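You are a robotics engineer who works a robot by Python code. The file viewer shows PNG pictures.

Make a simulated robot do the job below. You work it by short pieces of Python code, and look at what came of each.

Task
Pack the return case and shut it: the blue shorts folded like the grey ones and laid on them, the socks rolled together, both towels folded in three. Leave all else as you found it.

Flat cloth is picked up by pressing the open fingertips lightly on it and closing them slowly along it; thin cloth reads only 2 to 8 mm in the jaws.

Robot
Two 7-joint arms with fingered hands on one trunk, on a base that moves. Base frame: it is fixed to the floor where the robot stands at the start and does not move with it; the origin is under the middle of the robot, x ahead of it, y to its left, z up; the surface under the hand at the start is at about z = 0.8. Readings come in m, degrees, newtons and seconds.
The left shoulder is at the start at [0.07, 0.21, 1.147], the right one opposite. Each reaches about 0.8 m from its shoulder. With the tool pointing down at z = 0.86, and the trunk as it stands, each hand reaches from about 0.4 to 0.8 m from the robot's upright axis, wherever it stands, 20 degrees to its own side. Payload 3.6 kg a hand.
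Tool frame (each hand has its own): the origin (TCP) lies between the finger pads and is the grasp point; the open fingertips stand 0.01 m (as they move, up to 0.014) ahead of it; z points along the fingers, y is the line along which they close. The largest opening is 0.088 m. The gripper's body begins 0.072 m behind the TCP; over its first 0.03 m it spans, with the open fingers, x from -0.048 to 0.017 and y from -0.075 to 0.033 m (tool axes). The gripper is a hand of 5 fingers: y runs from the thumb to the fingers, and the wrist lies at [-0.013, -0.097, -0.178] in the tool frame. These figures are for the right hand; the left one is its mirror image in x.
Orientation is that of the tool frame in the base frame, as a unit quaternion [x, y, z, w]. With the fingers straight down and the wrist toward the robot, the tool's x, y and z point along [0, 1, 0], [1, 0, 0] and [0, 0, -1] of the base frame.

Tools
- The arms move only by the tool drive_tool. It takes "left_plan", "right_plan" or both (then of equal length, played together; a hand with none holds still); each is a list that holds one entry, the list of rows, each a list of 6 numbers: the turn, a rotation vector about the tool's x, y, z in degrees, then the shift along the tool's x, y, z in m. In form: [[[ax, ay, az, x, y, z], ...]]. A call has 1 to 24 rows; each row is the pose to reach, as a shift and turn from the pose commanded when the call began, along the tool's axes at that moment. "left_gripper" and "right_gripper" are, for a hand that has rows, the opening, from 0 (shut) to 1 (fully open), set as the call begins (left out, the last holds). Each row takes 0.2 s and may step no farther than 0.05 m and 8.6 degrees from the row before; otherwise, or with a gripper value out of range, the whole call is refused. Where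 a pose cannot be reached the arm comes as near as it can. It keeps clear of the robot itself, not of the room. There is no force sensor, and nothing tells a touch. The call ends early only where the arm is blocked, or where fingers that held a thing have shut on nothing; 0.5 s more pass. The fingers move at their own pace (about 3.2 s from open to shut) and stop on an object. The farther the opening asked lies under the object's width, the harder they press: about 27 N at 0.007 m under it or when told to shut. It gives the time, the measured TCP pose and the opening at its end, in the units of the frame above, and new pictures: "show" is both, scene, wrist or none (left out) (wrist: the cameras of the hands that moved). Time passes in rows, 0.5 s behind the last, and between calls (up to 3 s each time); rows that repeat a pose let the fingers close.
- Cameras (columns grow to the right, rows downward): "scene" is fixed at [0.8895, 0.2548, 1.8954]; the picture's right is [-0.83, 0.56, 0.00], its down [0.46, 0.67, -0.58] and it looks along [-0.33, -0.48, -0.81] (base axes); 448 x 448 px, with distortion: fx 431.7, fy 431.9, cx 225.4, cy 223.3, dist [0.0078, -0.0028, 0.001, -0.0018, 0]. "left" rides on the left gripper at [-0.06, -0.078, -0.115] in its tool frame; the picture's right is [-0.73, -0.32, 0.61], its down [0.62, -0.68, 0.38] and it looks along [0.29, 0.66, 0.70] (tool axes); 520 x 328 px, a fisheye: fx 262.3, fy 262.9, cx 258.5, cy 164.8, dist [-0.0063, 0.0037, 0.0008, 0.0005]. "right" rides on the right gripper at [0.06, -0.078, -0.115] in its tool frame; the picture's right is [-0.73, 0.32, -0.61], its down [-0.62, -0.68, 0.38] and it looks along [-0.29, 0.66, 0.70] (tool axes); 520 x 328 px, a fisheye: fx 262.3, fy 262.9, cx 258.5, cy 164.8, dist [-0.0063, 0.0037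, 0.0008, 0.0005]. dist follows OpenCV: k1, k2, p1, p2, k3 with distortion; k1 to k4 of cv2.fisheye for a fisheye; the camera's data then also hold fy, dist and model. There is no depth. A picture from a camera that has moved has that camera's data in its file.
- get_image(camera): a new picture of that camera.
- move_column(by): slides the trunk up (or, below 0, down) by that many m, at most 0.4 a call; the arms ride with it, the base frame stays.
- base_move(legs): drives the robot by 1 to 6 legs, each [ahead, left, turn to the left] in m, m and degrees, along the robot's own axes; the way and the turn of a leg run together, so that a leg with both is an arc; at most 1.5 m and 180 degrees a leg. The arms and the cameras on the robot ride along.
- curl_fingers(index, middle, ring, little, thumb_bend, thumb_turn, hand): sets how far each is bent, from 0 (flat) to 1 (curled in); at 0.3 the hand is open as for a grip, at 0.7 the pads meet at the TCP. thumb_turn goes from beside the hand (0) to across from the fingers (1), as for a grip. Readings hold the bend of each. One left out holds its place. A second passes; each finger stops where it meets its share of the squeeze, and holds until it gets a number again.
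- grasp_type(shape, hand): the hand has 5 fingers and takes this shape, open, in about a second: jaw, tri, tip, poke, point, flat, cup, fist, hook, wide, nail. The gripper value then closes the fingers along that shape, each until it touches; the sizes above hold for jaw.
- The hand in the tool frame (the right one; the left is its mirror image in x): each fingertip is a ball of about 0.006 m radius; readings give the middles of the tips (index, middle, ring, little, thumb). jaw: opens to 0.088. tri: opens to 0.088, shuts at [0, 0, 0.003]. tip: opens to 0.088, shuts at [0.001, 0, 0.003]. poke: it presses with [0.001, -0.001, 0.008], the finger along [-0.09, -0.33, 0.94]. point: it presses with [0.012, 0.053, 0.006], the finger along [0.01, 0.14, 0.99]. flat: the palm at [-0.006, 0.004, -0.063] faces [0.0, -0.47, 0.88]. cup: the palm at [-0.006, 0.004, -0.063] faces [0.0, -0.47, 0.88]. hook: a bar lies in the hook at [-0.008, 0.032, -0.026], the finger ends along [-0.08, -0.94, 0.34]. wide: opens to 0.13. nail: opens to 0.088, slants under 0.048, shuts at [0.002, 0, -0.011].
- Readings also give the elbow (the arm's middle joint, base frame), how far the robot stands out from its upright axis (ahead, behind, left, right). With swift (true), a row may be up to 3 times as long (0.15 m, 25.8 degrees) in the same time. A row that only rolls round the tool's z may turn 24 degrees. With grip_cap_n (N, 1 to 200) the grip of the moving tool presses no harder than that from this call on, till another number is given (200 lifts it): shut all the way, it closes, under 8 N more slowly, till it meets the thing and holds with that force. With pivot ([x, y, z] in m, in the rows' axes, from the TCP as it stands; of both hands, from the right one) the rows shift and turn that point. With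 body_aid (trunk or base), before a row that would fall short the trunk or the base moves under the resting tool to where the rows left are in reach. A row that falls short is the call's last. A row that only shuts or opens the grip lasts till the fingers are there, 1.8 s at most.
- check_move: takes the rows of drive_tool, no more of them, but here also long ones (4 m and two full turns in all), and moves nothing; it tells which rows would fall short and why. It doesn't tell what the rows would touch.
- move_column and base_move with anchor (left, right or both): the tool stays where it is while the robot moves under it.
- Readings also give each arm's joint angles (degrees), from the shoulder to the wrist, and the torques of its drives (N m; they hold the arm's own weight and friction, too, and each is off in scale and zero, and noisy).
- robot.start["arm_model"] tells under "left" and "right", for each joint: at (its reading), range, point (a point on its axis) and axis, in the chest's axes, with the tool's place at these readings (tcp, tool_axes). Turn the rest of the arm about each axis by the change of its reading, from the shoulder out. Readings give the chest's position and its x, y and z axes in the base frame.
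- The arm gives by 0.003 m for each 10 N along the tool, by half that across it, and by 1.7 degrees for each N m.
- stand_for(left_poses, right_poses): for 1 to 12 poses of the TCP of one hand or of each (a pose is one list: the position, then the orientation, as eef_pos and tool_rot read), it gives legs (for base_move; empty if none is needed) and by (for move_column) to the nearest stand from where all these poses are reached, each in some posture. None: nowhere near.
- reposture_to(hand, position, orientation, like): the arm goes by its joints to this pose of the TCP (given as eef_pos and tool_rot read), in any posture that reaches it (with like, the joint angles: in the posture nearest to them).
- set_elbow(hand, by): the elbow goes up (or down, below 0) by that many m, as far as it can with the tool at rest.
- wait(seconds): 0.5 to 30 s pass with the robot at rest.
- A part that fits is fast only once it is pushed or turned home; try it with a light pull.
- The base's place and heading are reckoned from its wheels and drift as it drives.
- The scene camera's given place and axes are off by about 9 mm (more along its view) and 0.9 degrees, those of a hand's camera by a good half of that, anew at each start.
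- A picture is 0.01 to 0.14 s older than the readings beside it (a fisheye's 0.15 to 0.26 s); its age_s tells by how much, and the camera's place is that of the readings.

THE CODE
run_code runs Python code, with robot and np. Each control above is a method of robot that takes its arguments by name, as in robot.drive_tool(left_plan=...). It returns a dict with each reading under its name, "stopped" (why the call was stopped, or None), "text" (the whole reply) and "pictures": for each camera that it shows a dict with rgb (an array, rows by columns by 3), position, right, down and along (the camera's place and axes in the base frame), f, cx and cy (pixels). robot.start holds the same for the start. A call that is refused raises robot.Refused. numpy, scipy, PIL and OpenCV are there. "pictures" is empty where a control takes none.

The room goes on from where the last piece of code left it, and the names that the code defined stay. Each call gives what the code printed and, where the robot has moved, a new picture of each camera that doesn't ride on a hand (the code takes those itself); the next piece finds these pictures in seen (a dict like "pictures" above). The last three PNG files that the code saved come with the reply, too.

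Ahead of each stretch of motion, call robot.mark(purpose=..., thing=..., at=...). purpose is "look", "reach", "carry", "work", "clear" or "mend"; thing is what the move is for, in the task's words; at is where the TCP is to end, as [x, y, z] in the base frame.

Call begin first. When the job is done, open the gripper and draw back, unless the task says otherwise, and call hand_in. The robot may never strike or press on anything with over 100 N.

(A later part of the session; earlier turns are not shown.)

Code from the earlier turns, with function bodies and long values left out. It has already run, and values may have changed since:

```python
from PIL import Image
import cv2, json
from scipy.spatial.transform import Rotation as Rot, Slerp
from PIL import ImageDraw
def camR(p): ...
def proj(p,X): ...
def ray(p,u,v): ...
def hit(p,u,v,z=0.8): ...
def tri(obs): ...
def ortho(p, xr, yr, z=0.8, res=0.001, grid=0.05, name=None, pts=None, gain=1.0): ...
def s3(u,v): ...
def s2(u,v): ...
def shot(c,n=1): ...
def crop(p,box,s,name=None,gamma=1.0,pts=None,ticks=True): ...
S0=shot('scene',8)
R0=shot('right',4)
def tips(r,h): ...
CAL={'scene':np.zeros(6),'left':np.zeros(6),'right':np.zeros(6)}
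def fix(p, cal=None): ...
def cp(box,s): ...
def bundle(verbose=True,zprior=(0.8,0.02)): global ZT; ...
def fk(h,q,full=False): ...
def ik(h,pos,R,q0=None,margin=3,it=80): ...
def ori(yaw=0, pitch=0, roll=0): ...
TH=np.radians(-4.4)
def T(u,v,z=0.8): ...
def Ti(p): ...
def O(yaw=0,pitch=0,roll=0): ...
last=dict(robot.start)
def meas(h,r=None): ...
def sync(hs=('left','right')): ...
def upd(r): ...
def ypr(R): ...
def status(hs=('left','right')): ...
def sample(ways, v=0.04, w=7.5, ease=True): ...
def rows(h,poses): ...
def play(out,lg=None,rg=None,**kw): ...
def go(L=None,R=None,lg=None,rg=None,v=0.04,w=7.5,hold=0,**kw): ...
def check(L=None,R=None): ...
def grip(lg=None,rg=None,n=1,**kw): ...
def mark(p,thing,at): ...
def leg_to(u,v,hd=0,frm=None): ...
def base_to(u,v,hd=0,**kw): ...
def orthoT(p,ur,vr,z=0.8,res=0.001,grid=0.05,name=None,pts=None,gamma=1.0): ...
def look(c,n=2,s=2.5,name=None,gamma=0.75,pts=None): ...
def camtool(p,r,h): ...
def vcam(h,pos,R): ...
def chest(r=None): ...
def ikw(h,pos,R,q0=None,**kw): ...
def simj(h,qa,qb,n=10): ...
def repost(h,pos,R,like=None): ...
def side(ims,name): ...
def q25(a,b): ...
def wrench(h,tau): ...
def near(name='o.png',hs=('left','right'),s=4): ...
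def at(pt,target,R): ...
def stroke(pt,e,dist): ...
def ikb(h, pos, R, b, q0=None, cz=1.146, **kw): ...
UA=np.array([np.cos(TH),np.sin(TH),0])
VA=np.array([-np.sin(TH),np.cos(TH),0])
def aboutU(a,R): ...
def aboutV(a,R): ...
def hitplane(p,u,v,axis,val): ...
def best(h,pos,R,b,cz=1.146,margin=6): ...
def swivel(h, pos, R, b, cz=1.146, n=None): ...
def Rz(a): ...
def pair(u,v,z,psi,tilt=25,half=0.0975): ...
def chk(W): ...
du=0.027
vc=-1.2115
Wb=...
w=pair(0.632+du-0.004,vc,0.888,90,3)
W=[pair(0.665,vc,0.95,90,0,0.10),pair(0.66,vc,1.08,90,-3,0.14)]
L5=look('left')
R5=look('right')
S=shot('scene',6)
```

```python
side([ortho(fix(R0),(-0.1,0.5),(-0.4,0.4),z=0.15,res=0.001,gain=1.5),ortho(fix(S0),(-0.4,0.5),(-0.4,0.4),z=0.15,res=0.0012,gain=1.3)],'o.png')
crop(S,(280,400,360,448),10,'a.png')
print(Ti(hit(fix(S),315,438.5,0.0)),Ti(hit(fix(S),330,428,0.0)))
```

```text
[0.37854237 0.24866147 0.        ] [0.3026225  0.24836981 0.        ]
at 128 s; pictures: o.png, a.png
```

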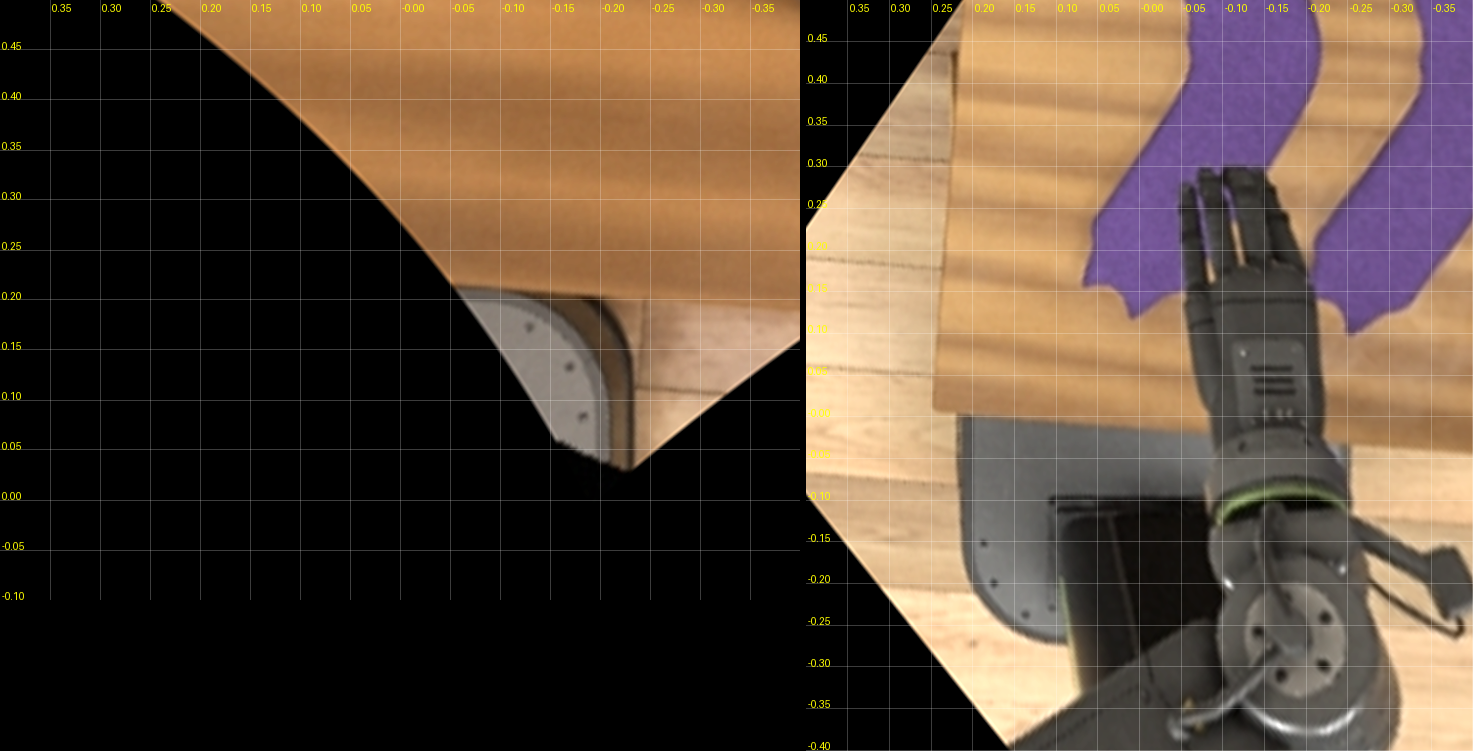

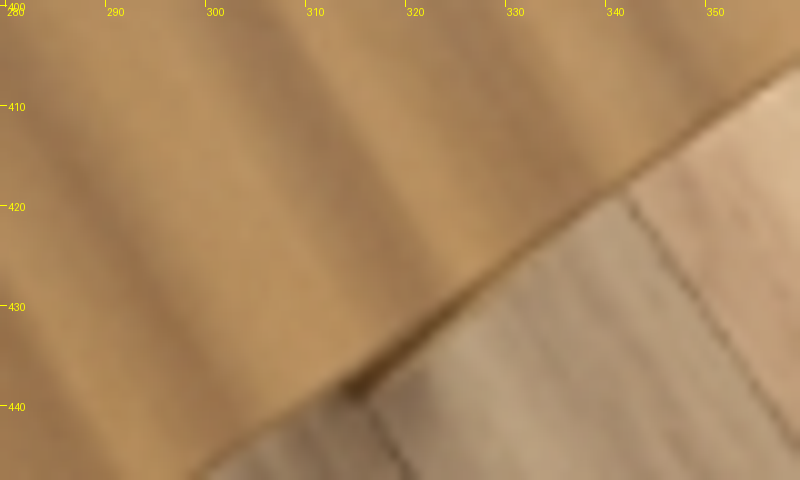

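```python
TH0=TH; ORG=np.zeros(3)
def T(u,v,z=0.8): return ORG+np.array([u*np.cos(TH)-v*np.sin(TH),u*np.sin(TH)+v*np.cos(TH),z])
def Ti(p):
    p=np.asarray(p,float)-ORG; return np.array([p[0]*np.cos(TH)+p[1]*np.sin(TH),-p[0]*np.sin(TH)+p[1]*np.cos(TH),p[2]])
def fix(p,cal=None):
    raw=p.get('raw',p)
    c=CAL[raw['cam']] if cal is None else cal
    R=camR(raw); q=dict(raw); q['raw']=raw
    R2=Rot.from_rotvec(c[:3]).as_matrix()@R
    pos=np.array(raw['position'])+R.T@c[3:]
    if raw['cam']=='scene':
        Z=Rz(np.degrees(TH-TH0)); pos=ORG+Z@pos; R2=R2@Z.T
    q['position']=pos; q['right'],q['down'],q['along']=R2
    return q
def orthoraw(p,ur,vr,z,res):
    us=np.arange(ur[1],ur[0],-res); vs=np.arange(vr[1],vr[0],-res)
    U,V=np.meshgrid(us,vs,indexing='ij')
    uv=proj(p,ORG+np.stack([U*np.cos(TH)-V*np.sin(TH),U*np.sin(TH)+V*np.cos(TH),np.full_like(U,z)],-1)).astype(np.float32)
    return cv2.remap(p['rgb'],uv[...,0],uv[...,1],cv2.INTER_CUBIC)
def orthoT(p,ur,vr,z=0.8,res=0.001,grid=0.05,name=None,pts=None,gamma=1.0):
    im=Image.fromarray(((orthoraw(p,ur,vr,z,res)/255.)**gamma*255).astype(np.uint8))
    d=ImageDraw.Draw(im,'RGBA')
    for x in np.arange(np.ceil(ur[0]/grid)*grid,ur[1],grid):
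        r=(ur[1]-x)/res; d.line([(0,r),(im.width,r)],fill=(255,255,255,45)); d.text((2,r-10),'%.2f'%x,fill=(255,255,0,255))
    for y in np.arange(np.ceil(vr[0]/grid)*grid,vr[1],grid):
        c=(vr[1]-y)/res; d.line([(c,0),(c,im.height)],fill=(255,255,255,45)); d.text((c+2,2),'%.2f'%y,fill=(255,255,0,255))
    if pts is not None:
        for q in pts:
            c=(vr[1]-q[1])/res; r=(ur[1]-q[0])/res; d.ellipse([c-3,r-3,c+3,r+3],outline=(0,255,0,255))
    if name: im.save(name)
    return im
def redrift(seen_uv,true_uv,rot=True):
    # seen_uv: where the hand cameras put points in the present table frame; true_uv: where the scene camera has them
    global ORG,TH,UA,VA
    a=np.array(true_uv,float)[:,:2]; b=np.array([T(*s[:2])[:2] for s in seen_uv]); ca,cb=a.mean(0),b.mean(0)
    if rot and len(a)>1:
        H=(a-ca).T@(b-cb); TH=np.arctan2(H[0,1]-H[1,0],H[0,0]+H[1,1])
    Z=Rz(np.degrees(TH))[:2,:2]; ORG=np.append(cb-Z@ca,0)
    UA=np.array([np.cos(TH),np.sin(TH),0]); VA=np.array([-np.sin(TH),np.cos(TH),0])
    print('TH',np.degrees(TH).round(2),'ORG',ORG.round(4),'res mm',(((Z@a.T).T+ORG[:2]-b)*1000).round(1).tolist())
mark('reach','socks',T(0.6,-0.04,0.9))
base_to(0.11,-0.22,20); status()
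r=robot.move_column(by=-0.16); upd(r); sync(); status()
Lw=[(T(0.445,-0.02,0.885),O(-28))]; Rw=[(T(0.745,-0.06,0.885),O(24))]
check(L=Lw,R=Rw)
```

```text
left uvz [0.5494 0.0796 1.0801] ypr [21.4 -2.9 -0.1] err mm [0. 0. 0.] gap 0.0406 q [95.1, 46.7, -104.4, 118.7, 53.3, -71.5, 82.5] elb [0.28, 0.245, 1.32]
right uvz [ 0.6493 -0.1815  1.0797] ypr [39.5 -2.6  1. ] err mm [0. 0. 0.] gap 0.0397 q [58.7, 47.3, -60.2, 115.9, 51.5, -77.1, 41.6] elb [0.473, -0.565, 1.202]
base [ 0.114 -0.226] 19.8 chest z 1.3068 t 133.3
left uvz [0.5484 0.08   0.9202] ypr [21.4 -2.9 -0.1] err mm [0. 0. 0.] gap 0.0406 q [95.3, 46.7, -104.5, 118.8, 53.4, -71.5, 82.6] elb [0.28, 0.245, 1.161]
right uvz [ 0.6489 -0.1811  0.9204] ypr [39.5 -2.6  1. ] err mm [0. 0. 0.] gap 0.0397 q [59.0, 47.3, -60.4, 115.9, 51.6, -77.0, 41.7] elb [0.474, -0.565, 1.042]
base [ 0.114 -0.226] 19.8 chest z 1.1464 t 135.9
every row is in reach
left fingertips at the last pose, as now bent (base frame): [[0.462, -0.072, 0.881], [0.469, -0.06, 0.881], [0.477, -0.049, 0.884], [0.486, -0.039, 0.894], [0.42, -0.04, 0.882]]
right fingertips at the last pose, as now bent (base frame): [[0.761, -0.103, 0.881], [0.765, -0.117, 0.881], [0.77, -0.13, 0.884], [0.775, -0.142, 0.894], [0.713, -0.125, 0.882]]
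at 136 s; pictures: scene
```

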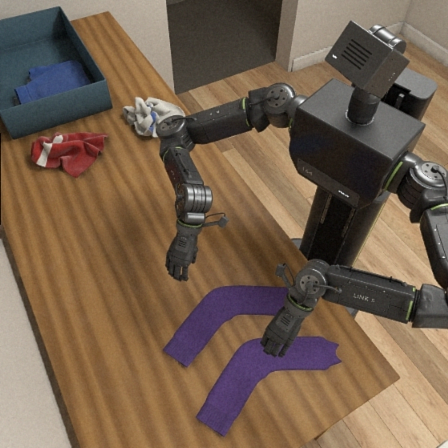

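```python
L5=look('left');R5=look('right')
side([orthoT(fix(L5),(0.35,0.88),(-0.25,0.25),z=0.804,res=0.0007,gamma=0.7),orthoT(fix(R5),(0.35,0.88),(-0.25,0.25),z=0.804,res=0.0007,gamma=0.7)],'o.png')
```

```text
at 136 s; pictures: left.png, right.png, o.png
```

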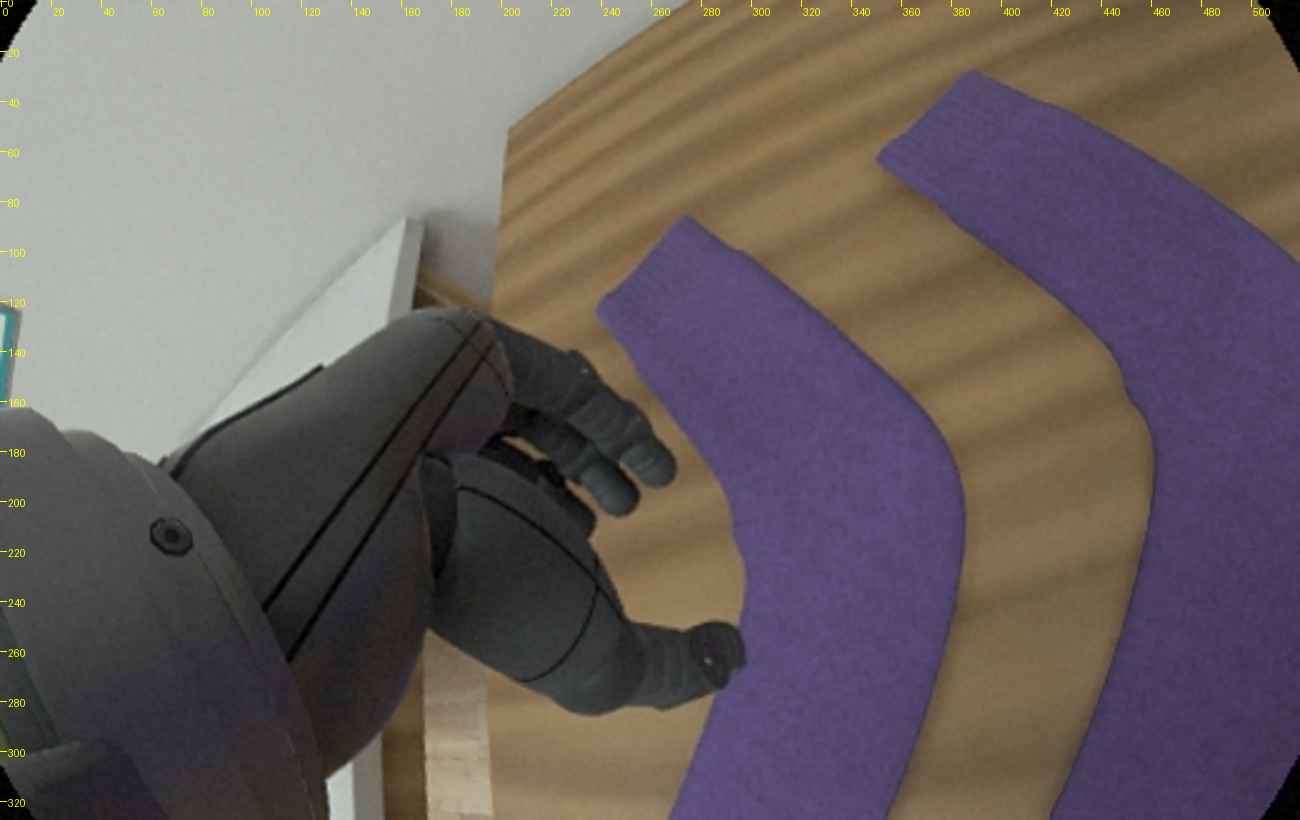

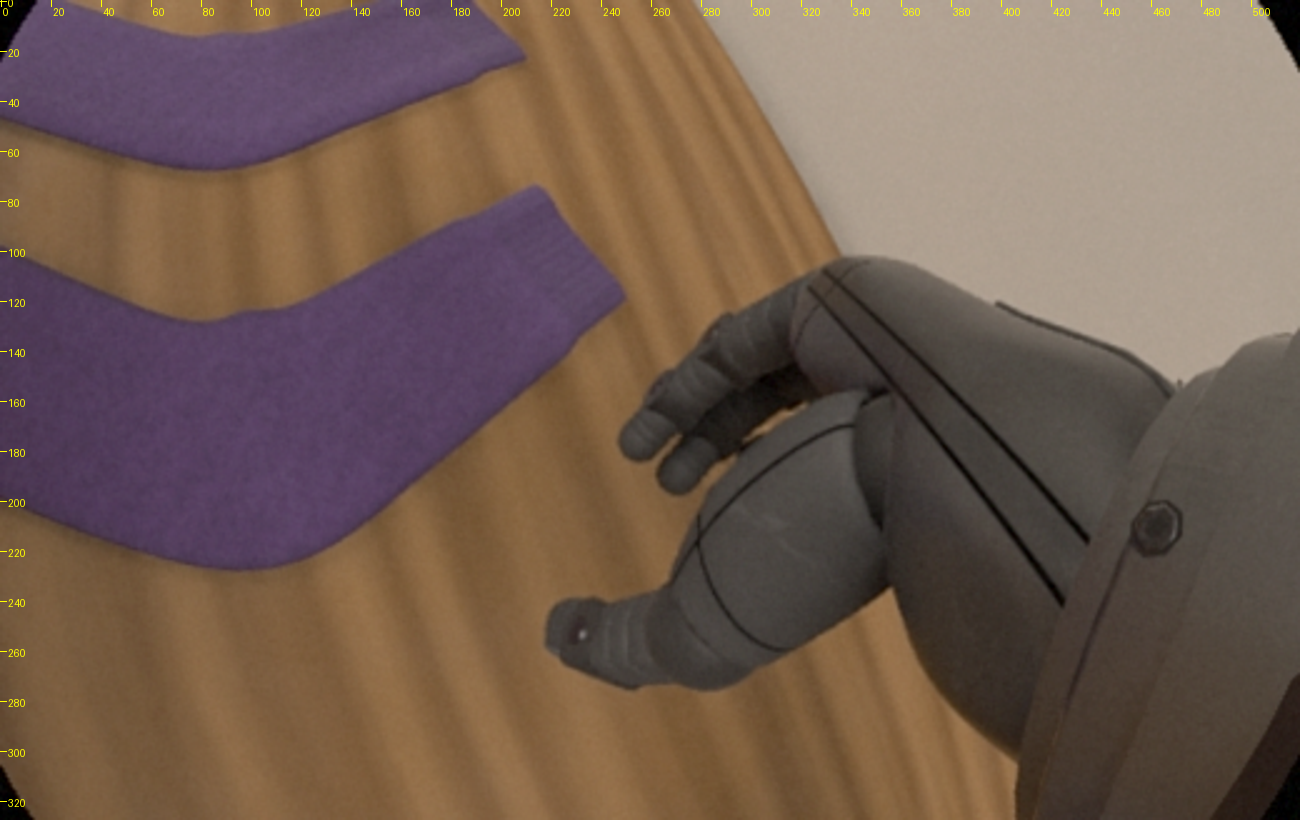

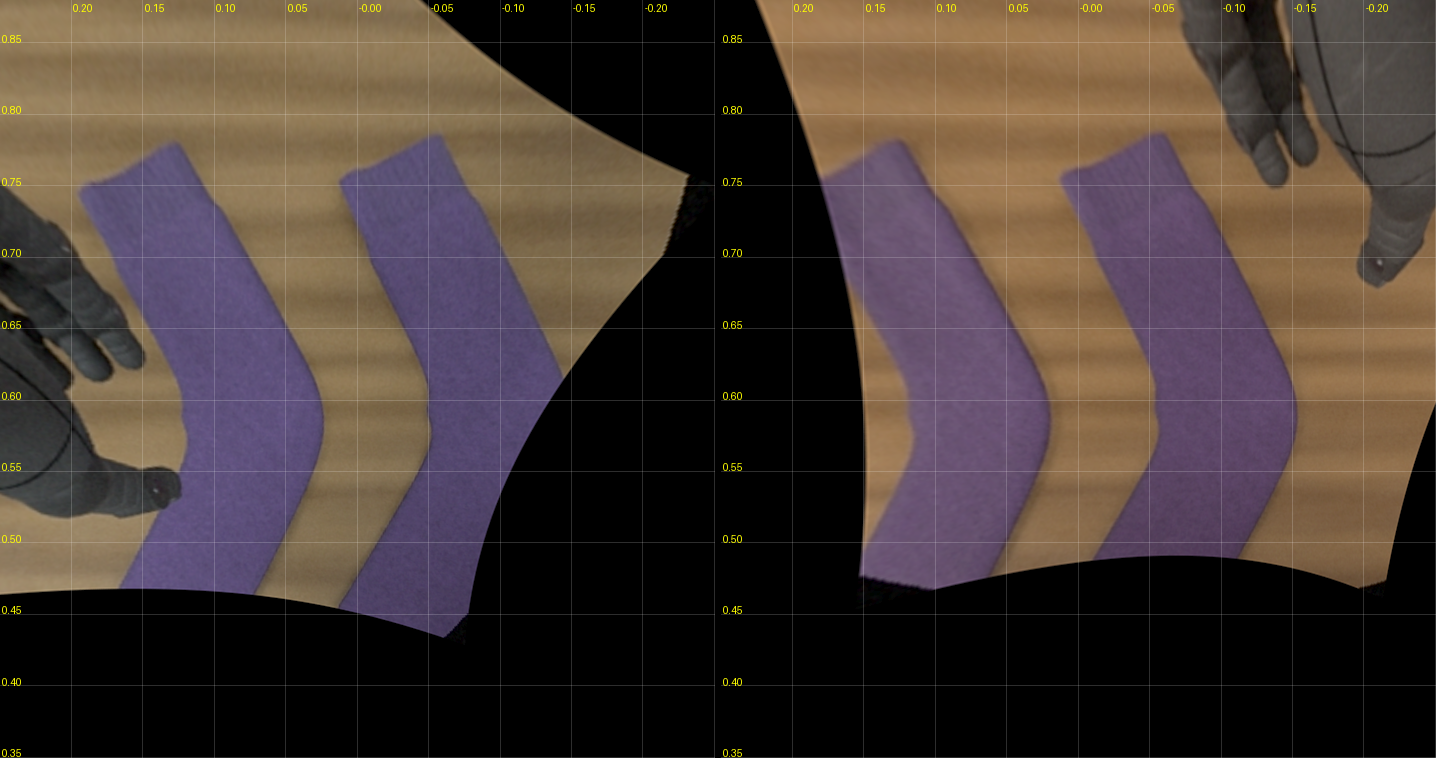

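```python
from scipy.optimize import minimize
from scipy.ndimage import gaussian_filter, map_coordinates
def handmask(h):
    m=np.ones((328,520),np.uint8)
    if h=='left': poly=[(0,150),(55,170),(165,112),(205,116),(285,170),(305,240),(325,280),(325,328),(0,328)]
    else: poly=[(520,120),(465,140),(345,92),(310,100),(238,150),(205,240),(190,280),(190,328),(520,328)]
    cv2.fillPoly(m,[np.array(poly)],0)
    yy,xx=np.mgrid[:328,:520]; m[np.hypot(xx-259,yy-164)>280]=0; m[:3]=0;m[-3:]=0;m[:,:3]=0;m[:,-3:]=0
    return m
def feat(img,m,sig):
    a=img.astype(float)+4; f=[np.log(a[...,2]/a[...,0]),np.log(a[...,1]/a[...,0])*1.0,np.log(a.sum(-1))]
    out=[]
    for x in f:
        g=lambda s: gaussian_filter(x*m,s)/np.maximum(gaussian_filter(m.astype(float),s),1e-3)
        out.append(g(sig)-g(sig*6))
    return out
def register(pics,ref,ur,vr,z=0.803,apply=True,rot=True):
    res=0.002; ur2=(ur[0]-0.06,ur[1]+0.06); vr2=(vr[0]-0.06,vr[1]+0.06)
    rimg=orthoraw(fix(ref),ur2,vr2,z,res); rm=(rimg.sum(-1)>20)
    c0=np.array([np.mean(ur),np.mean(vr)]); x=np.zeros(3)
    for sig in (4,1.5):
        rf=feat(rimg,rm,sig); data=[]
        for p in pics:
            f=fix(p); img=orthoraw(f,ur,vr,z,res); mm=dict(f); mm['rgb']=handmask(p['cam'])*255
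            m=orthoraw(mm,ur,vr,z,res)>250
            us=np.arange(ur[1],ur[0],-res); vs=np.arange(vr[1],vr[0],-res); U,V=np.meshgrid(us,vs,indexing='ij')
            d=np.linalg.norm(np.stack([U,V],-1)-Ti(f['position'])[:2],axis=-1); m&=d<3.0*(f['position'][2]-z)
            ff=feat(img,m,sig); m[::2]=False
            data.append((U[m],V[m],[a[m] for a in ff]))
        def cost(x):
            a=x[2]/0.2; tot=0
            for U,V,ff in data:
                if len(U)<50: continue
                u=c0[0]+(U-c0[0])*np.cos(a)-(V-c0[1])*np.sin(a)+x[0]; v=c0[1]+(U-c0[0])*np.sin(a)+(V-c0[1])*np.cos(a)+x[1]
                co=[(ur2[1]-u)/res,(vr2[1]-v)/res]
                for k,w in enumerate((1,0.5,0.7)):
                    s=map_coordinates(rf[k],co,order=1); tot-=w*np.dot(s,ff[k])/np.sqrt(np.dot(s,s)*np.dot(ff[k],ff[k])+1e-12)
            return tot
        if sig==4:
            x=min((np.array([a,b,0.]) for a in np.arange(-0.036,0.037,0.012) for b in np.arange(-0.036,0.037,0.012)),key=cost)
        cf=cost if rot else (lambda y: cost([y[0],y[1],0]))
        s=minimize(cf,x,method='Nelder-Mead',options=dict(initial_simplex=np.vstack([x,x+0.004*np.eye(3)]),xatol=1e-4,fatol=1e-5)); x=s.x
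        if not rot: x[2]=0
    a=x[2]/0.2; print('shift mm',(x[:2]*1000).round(1),'deg',np.degrees(a).round(2),'score',round(-s.fun/len(pics)/2.2,2))
    if apply:
        seen=[c0,c0+[0.2,0]]; true=[c0+x[:2],c0+x[:2]+0.2*np.array([np.cos(a),np.sin(a)])]
        redrift(seen,true)
register([L5,R5],S,(0.45,0.95),(-0.25,0.25))
side([orthoT(fix(L5),(0.35,0.88),(-0.25,0.25),z=0.804,res=0.001,gamma=0.7),orthoT(fix(R5),(0.35,0.88),(-0.25,0.25),z=0.804,res=0.001,gamma=0.7),orthoT(fix(S),(0.35,0.88),(-0.25,0.25),z=0.804,res=0.001,gamma=0.7)],'o.png'); status()
```

```text
shift mm [ 10.9 -19.9] deg -2.46 score 0.28
TH -1.94 ORG [-0.0119 -0.0098  0.    ] res mm [[0.0, 0.0], [0.0, 0.0]]
left uvz [0.5629 0.0665 0.9202] ypr [18.9 -2.9 -0.1] err mm [0. 0. 0.] gap 0.0406 q [95.3, 46.7, -104.5, 118.8, 53.4, -71.5, 82.6] elb [0.28, 0.245, 1.161]
right uvz [ 0.6521 -0.1986  0.9204] ypr [37.  -2.6  1. ] err mm [0. 0. 0.] gap 0.0397 q [59.0, 47.3, -60.4, 115.9, 51.6, -77.0, 41.7] elb [0.474, -0.565, 1.042]
base [ 0.116 -0.221] 17.3 chest z 1.1464 t 135.9
at 136 s; pictures: o.png
```

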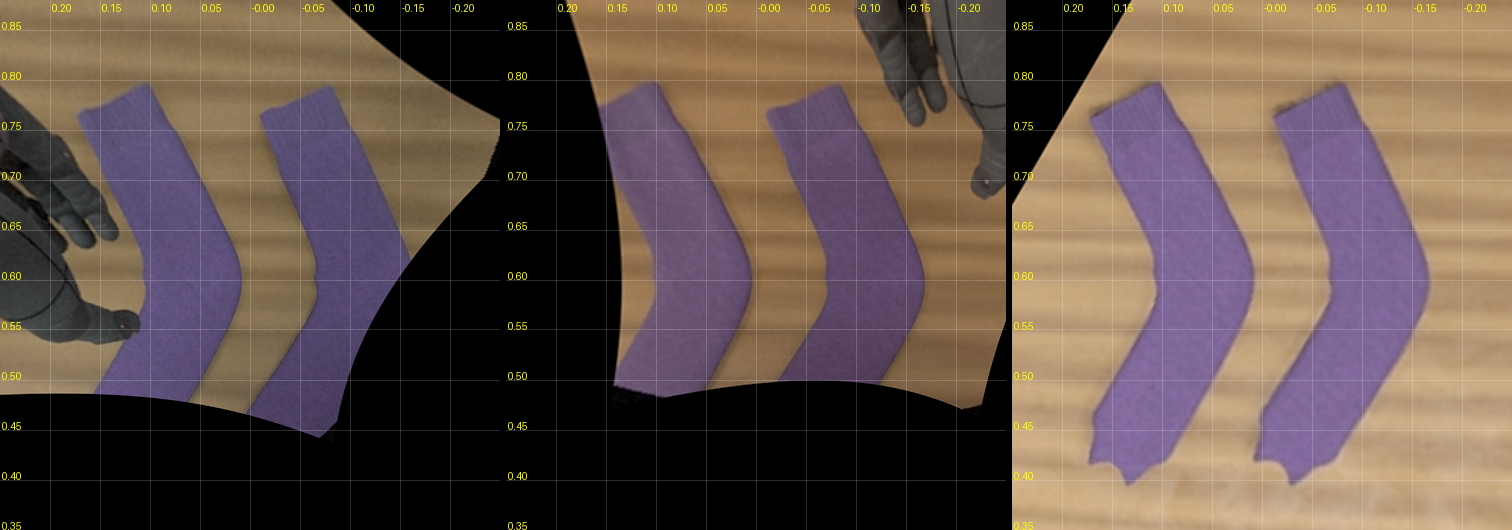

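```python
oL,oR=O(-28),O(24)
Lw=[(T(0.45,-0.005,0.87),O(-24)),(T(0.434,-0.014,0.83),oL),(T(0.434,-0.014,0.8095),oL)]; Rw=[(T(0.745,-0.06,0.87),O(26)),(T(0.76,-0.04,0.83),oR),(T(0.76,-0.04,0.8095),oR)]
def ok(L=None,R=None):
    a={}
    if L is not None: a['left_plan']=[rows('left',L)]
    if R is not None: a['right_plan']=[rows('right',R)]
    t=robot.check_move(**a)['text']
    if not t.startswith('every row'): print([l for l in t.split('\n') if 'fingertips' not in l]); return False
    return True
def goc(L=None,R=None,**kw):
    if not ok(L,R): raise RuntimeError('not in reach')
    return go(L=L,R=R,**kw)
mark('reach','socks',T(0.76,-0.04,0.81))
goc(L=Lw,R=Rw,lg=0.45,rg=0.45,v=[0.03,0.02,0.01]); status()
N=near('a.png')
grip(0,0); status(); print(last['left_fingertips'],last['right_fingertips'])
N=near()
```

```text
left uvz [ 0.4345 -0.0136  0.8109] ypr [-27.8   0.3   0.3] err mm [0.5 0.4 1.4] gap 0.0406 q [79.7, 55.4, -117.0, 135.5, 25.1, -46.5, 60.1] elb [0.231, 0.267, 1.1]
right uvz [ 0.7594 -0.039   0.8105] ypr [24.3 -0.1  0.2] err mm [-0.6  1.   1. ] gap 0.0397 q [66.5, 10.4, -78.3, 59.1, 38.9, -57.5, 50.2] elb [0.505, -0.369, 1.031]
base [ 0.116 -0.221] 17.3 chest z 1.1478 t 138.6
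left uvz [ 0.4347 -0.0139  0.8119] ypr [-27.8   0.2   0.4] err mm [0.7 0.1 2.4] gap 0.0 q [79.9, 55.3, -116.9, 135.5, 25.4, -46.6, 60.0] elb [0.232, 0.267, 1.1]
right uvz [ 0.7589 -0.0387  0.8112] ypr [24.3 -0.1  0.2] err mm [-1.1  1.3  1.7] gap 0.0 q [66.5, 10.4, -78.3, 59.1, 39.0, -57.5, 50.2] elb [0.505, -0.369, 1.031]
base [ 0.116 -0.221] 17.3 chest z 1.1476 t 141.5
[[-0.0063, 0.003, 0.0038], [0.0089, 0.0019, 0.0043], [0.0236, 0.0002, -0.0001], [0.0354, 0.0012, -0.0106], [0.0003, -0.0049, 0.0045]] [[0.0055, 0.0023, 0.0029], [-0.0091, 0.0006, 0.0041], [-0.0236, -0.0017, -0.0004], [-0.0354, 0.0002, -0.0106], [0.0006, -0.0104, 0.0036]]
at 142 s; pictures: scene, a.png, o.png
```

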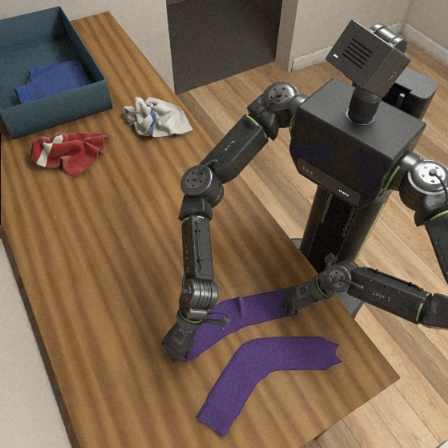

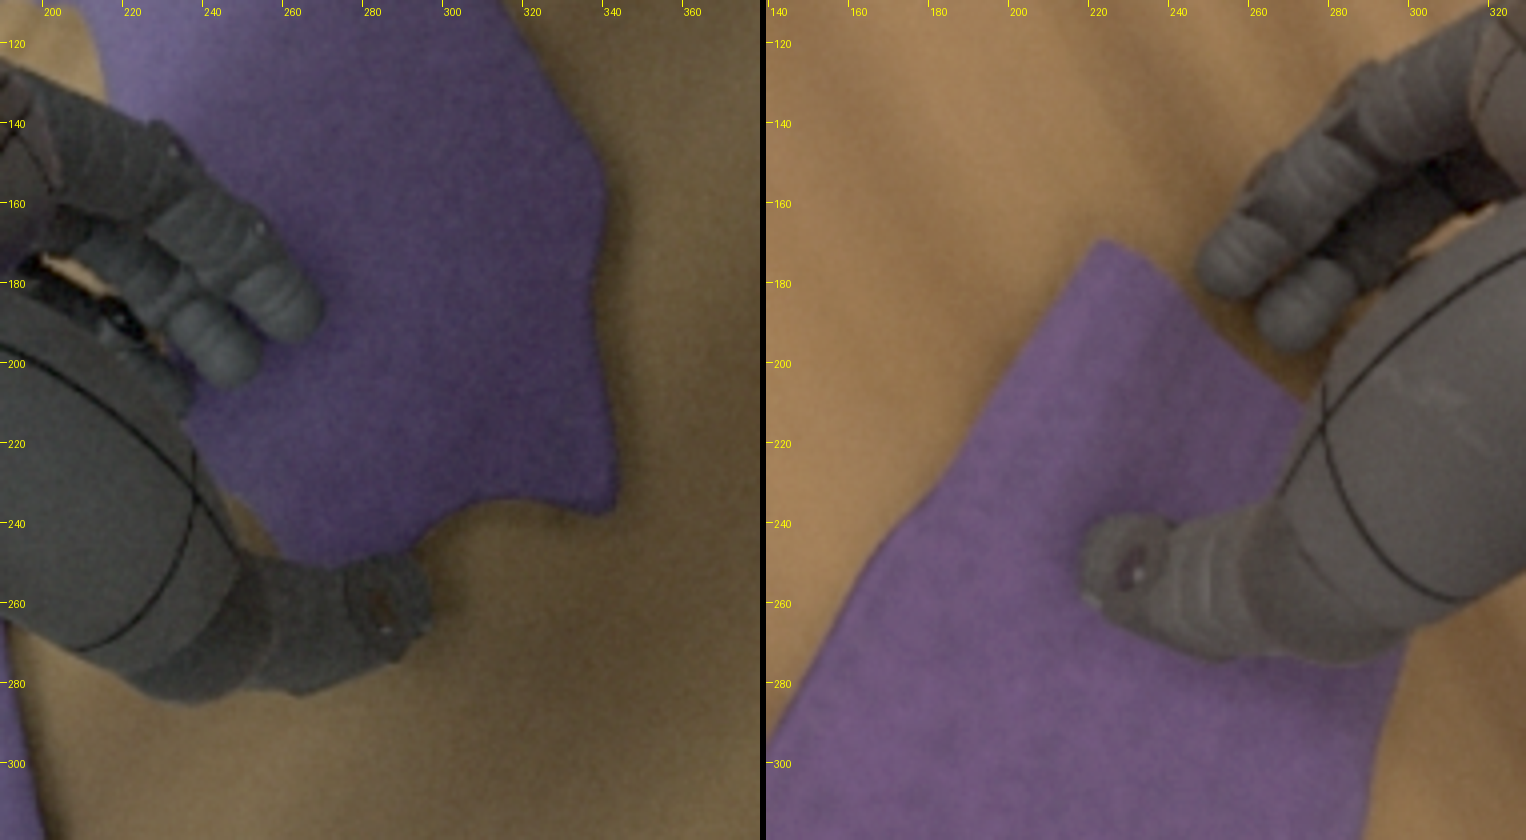

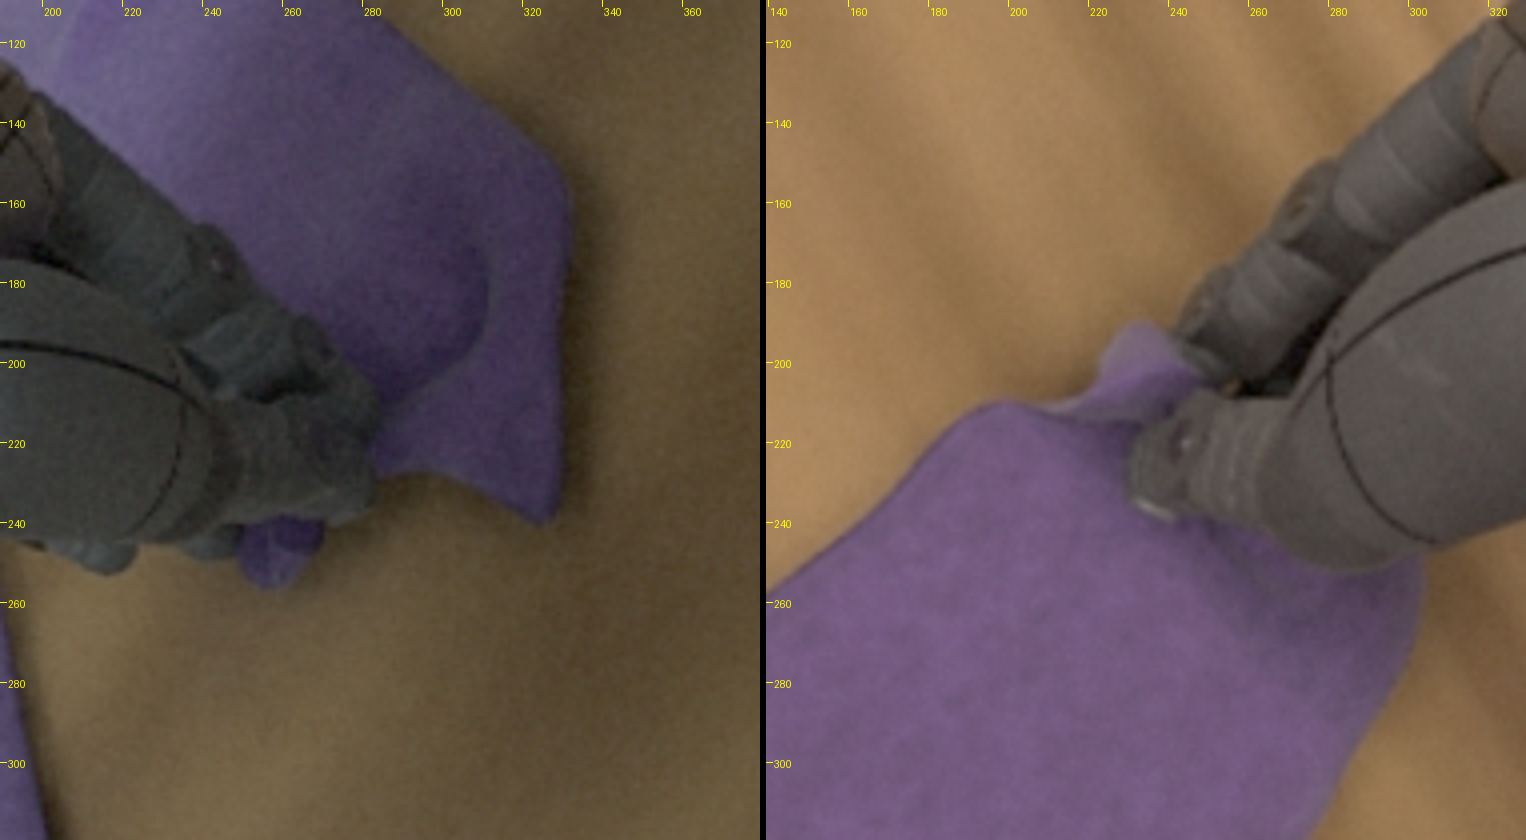

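```python
mark('carry','socks',T(0.6,0.15,0.83))
goc(L=[(T(0.44,-0.012,0.835),oL),(T(0.447,0.0,0.875),oL)],R=[(T(0.755,-0.038,0.835),oR),(T(0.748,-0.015,0.875),oR)],v=0.018); status()
N=near(); S=shot('scene',3); crop(S,(140,230,360,448),5,'a.png',gamma=0.8)
```

```text
left uvz [4.475e-01 5.000e-04 8.745e-01] ypr [-27.8   0.    0.3] err mm [ 0.5  0.5 -0.5] gap 0.0 q [91.4, 59.4, -114.5, 139.1, 42.7, -47.5, 51.8] elb [0.218, 0.276, 1.14]
right uvz [ 0.7478 -0.0141  0.8745] ypr [24.1 -0.1  0.1] err mm [-0.2  0.9 -0.5] gap 0.0 q [71.3, 8.9, -75.5, 63.8, 40.6, -66.4, 51.0] elb [0.512, -0.359, 1.056]
base [ 0.116 -0.221] 17.3 chest z 1.1475 t 143.7
at 144 s; pictures: scene, o.png, a.png
```

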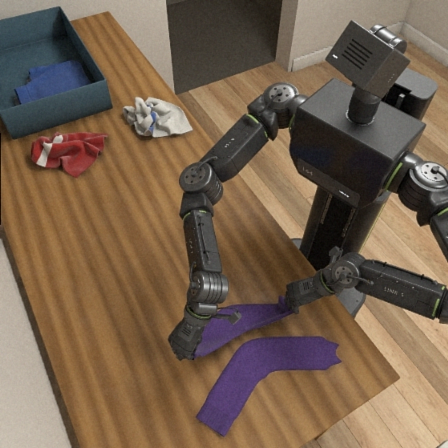

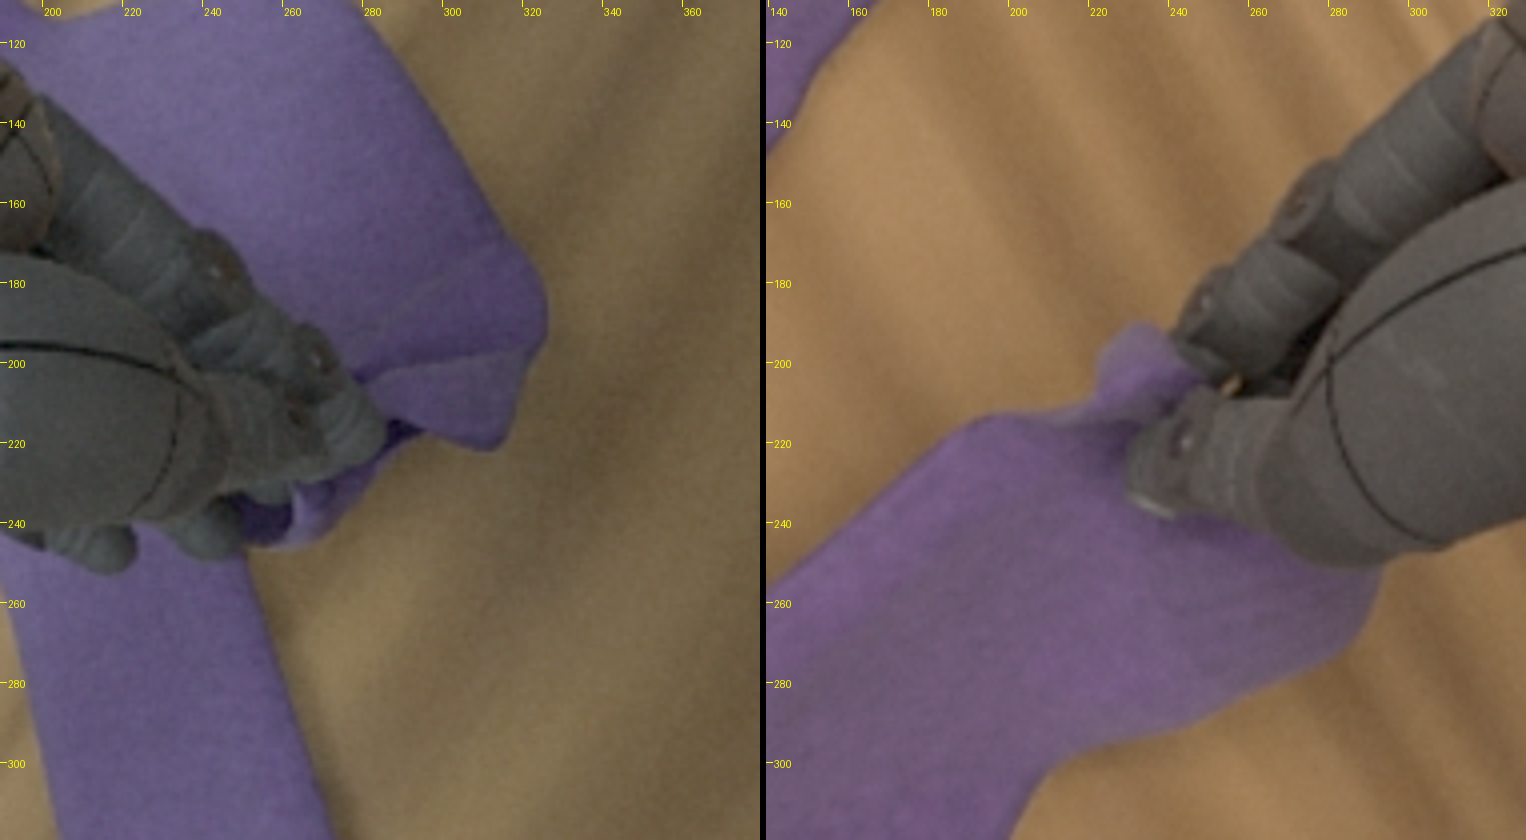

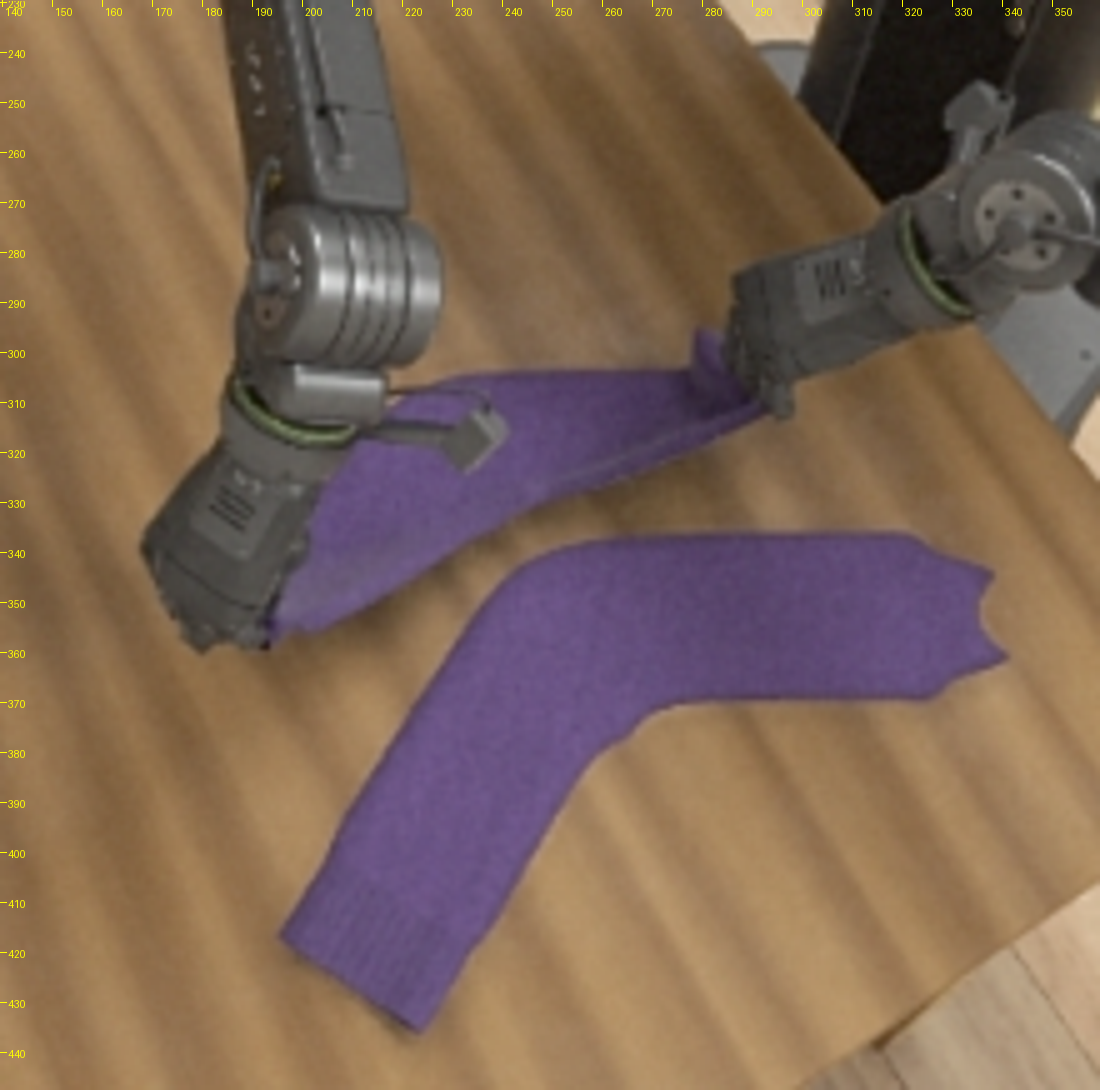

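```python
def bpos():
    b=last['robot x, y, heading']; t=Ti([b[0],b[1],0]); return t[0],t[1],b[2]-np.degrees(TH)
def base_by(du,dv,dh=0,**kw):
    u,v,h=bpos(); return base_to(u+du,v+dv,h+dh,**kw)
base_by(0.0,0.137); status()
S=shot('scene',3); orthoT(fix(S),(0.33,0.85),(-0.15,0.3),z=0.808,res=0.0006,name='o.png',gamma=0.8); look('left');look('right')
```

```text
left uvz [0.4485 0.1355 0.874 ] ypr [-27.8   0.    0.3] err mm [0. 0. 0.] gap 0.0 q [91.3, 59.3, -114.5, 139.1, 42.5, -47.5, 52.0] elb [0.224, 0.412, 1.14]
right uvz [0.7487 0.1212 0.8744] ypr [24.1 -0.1 -0.1] err mm [0. 0. 0.] gap 0.0 q [71.4, 8.8, -75.6, 63.7, 40.4, -66.6, 51.1] elb [0.5171, -0.222, 1.056]
base [ 0.12  -0.083] 17.7 chest z 1.1475 t 145.7
at 147 s; pictures: scene, o.png, left.png, right.png
```

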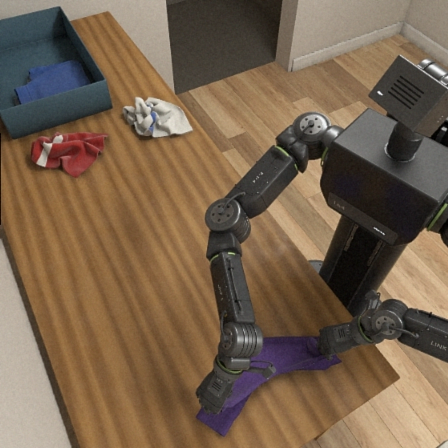

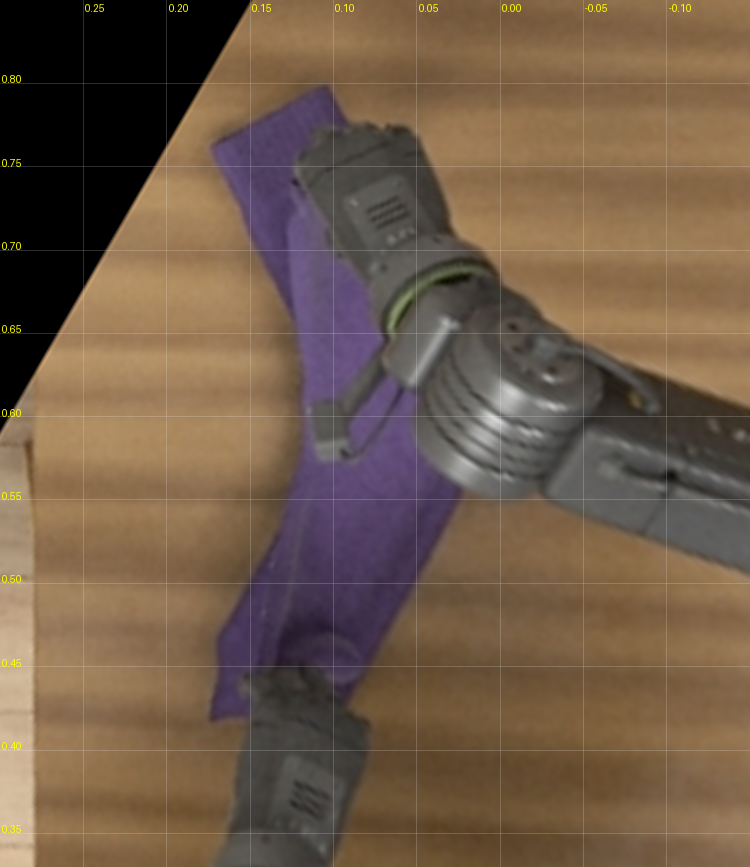

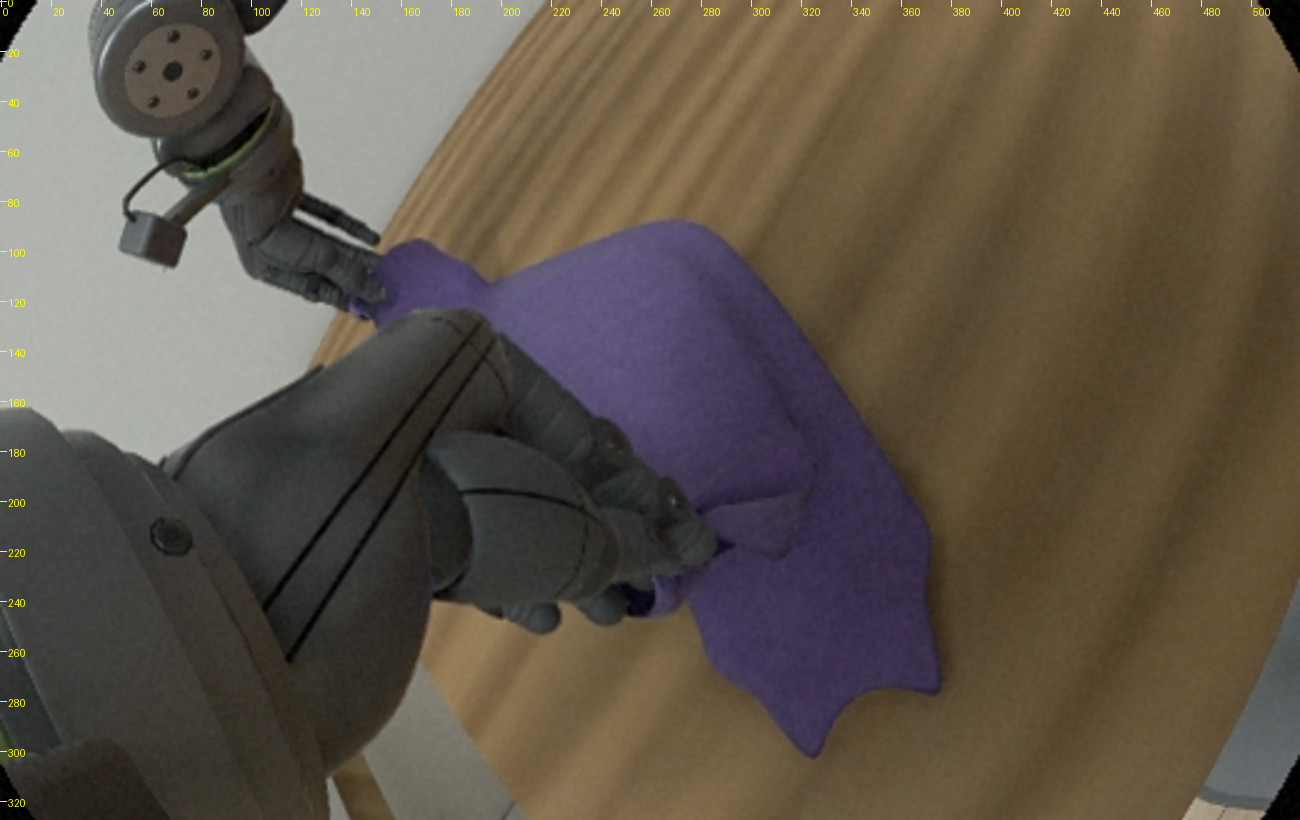

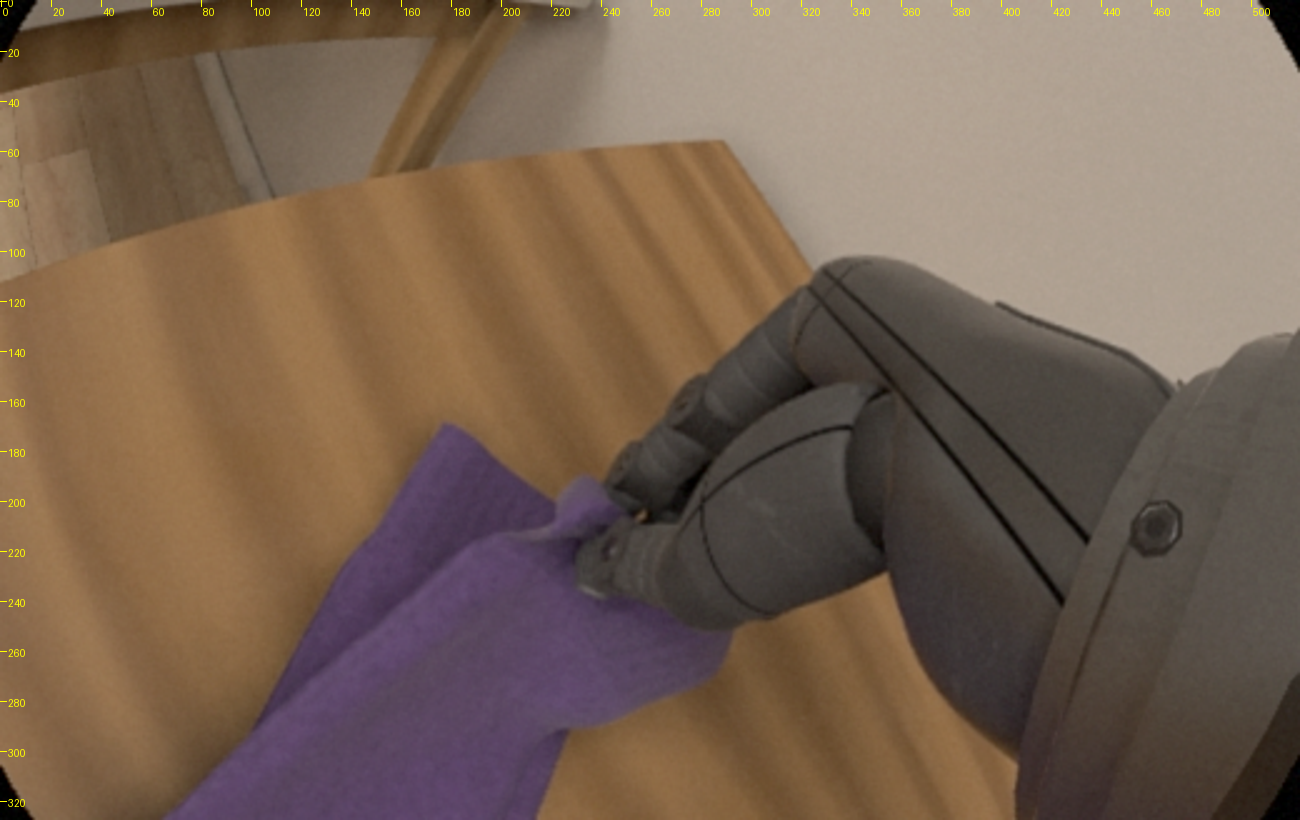

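```python
goc(L=[(T(0.449,0.144,0.848),O(-29,3)),(T(0.447,0.147,0.823),O(-30,5))],R=[(T(0.749,0.136,0.848),O(25,-3)),(T(0.749,0.142,0.823),O(26,-5))],v=0.015)
mark('clear','socks',T(0.6,0.1,0.92))
grip(0.45,0.4)
goc(L=[(T(0.445,0.149,0.86),O(-30,5)),(T(0.435,0.16,0.90),O(-30,5))],R=[(T(0.75,0.138,0.87),O(26,-3)),(T(0.66,-0.16,0.96),O(30,0))],v=[0.02,0.045]); status()
S=shot('scene',3); L5=look('left');R5=look('right')
side([orthoT(fix(S),(0.33,0.85),(-0.05,0.25),z=0.808,res=0.0006,gamma=0.8),orthoT(fix(L5),(0.33,0.85),(-0.05,0.25),z=0.808,res=0.0006,gamma=0.7)],'o.png')
```

```text
left uvz [0.4354 0.1597 0.9004] ypr [-30.1   5.1  -0.1] err mm [ 0.4 -0.3  0.4] gap 0.0394 q [96.5, 70.6, -116.7, 142.4, 47.7, -39.9, 41.0] elb [0.165, 0.427, 1.148]
right uvz [ 0.6597 -0.1602  0.9603] ypr [30.2  0.3  0. ] err mm [-0.3 -0.2  0.3] gap 0.0347 q [78.5, 69.1, -78.5, 124.1, 60.8, -65.7, 46.7] elb [0.432, -0.513, 1.126]
base [ 0.12  -0.083] 17.7 chest z 1.147 t 153.7
at 154 s; pictures: scene, left.png, right.png, o.png
```

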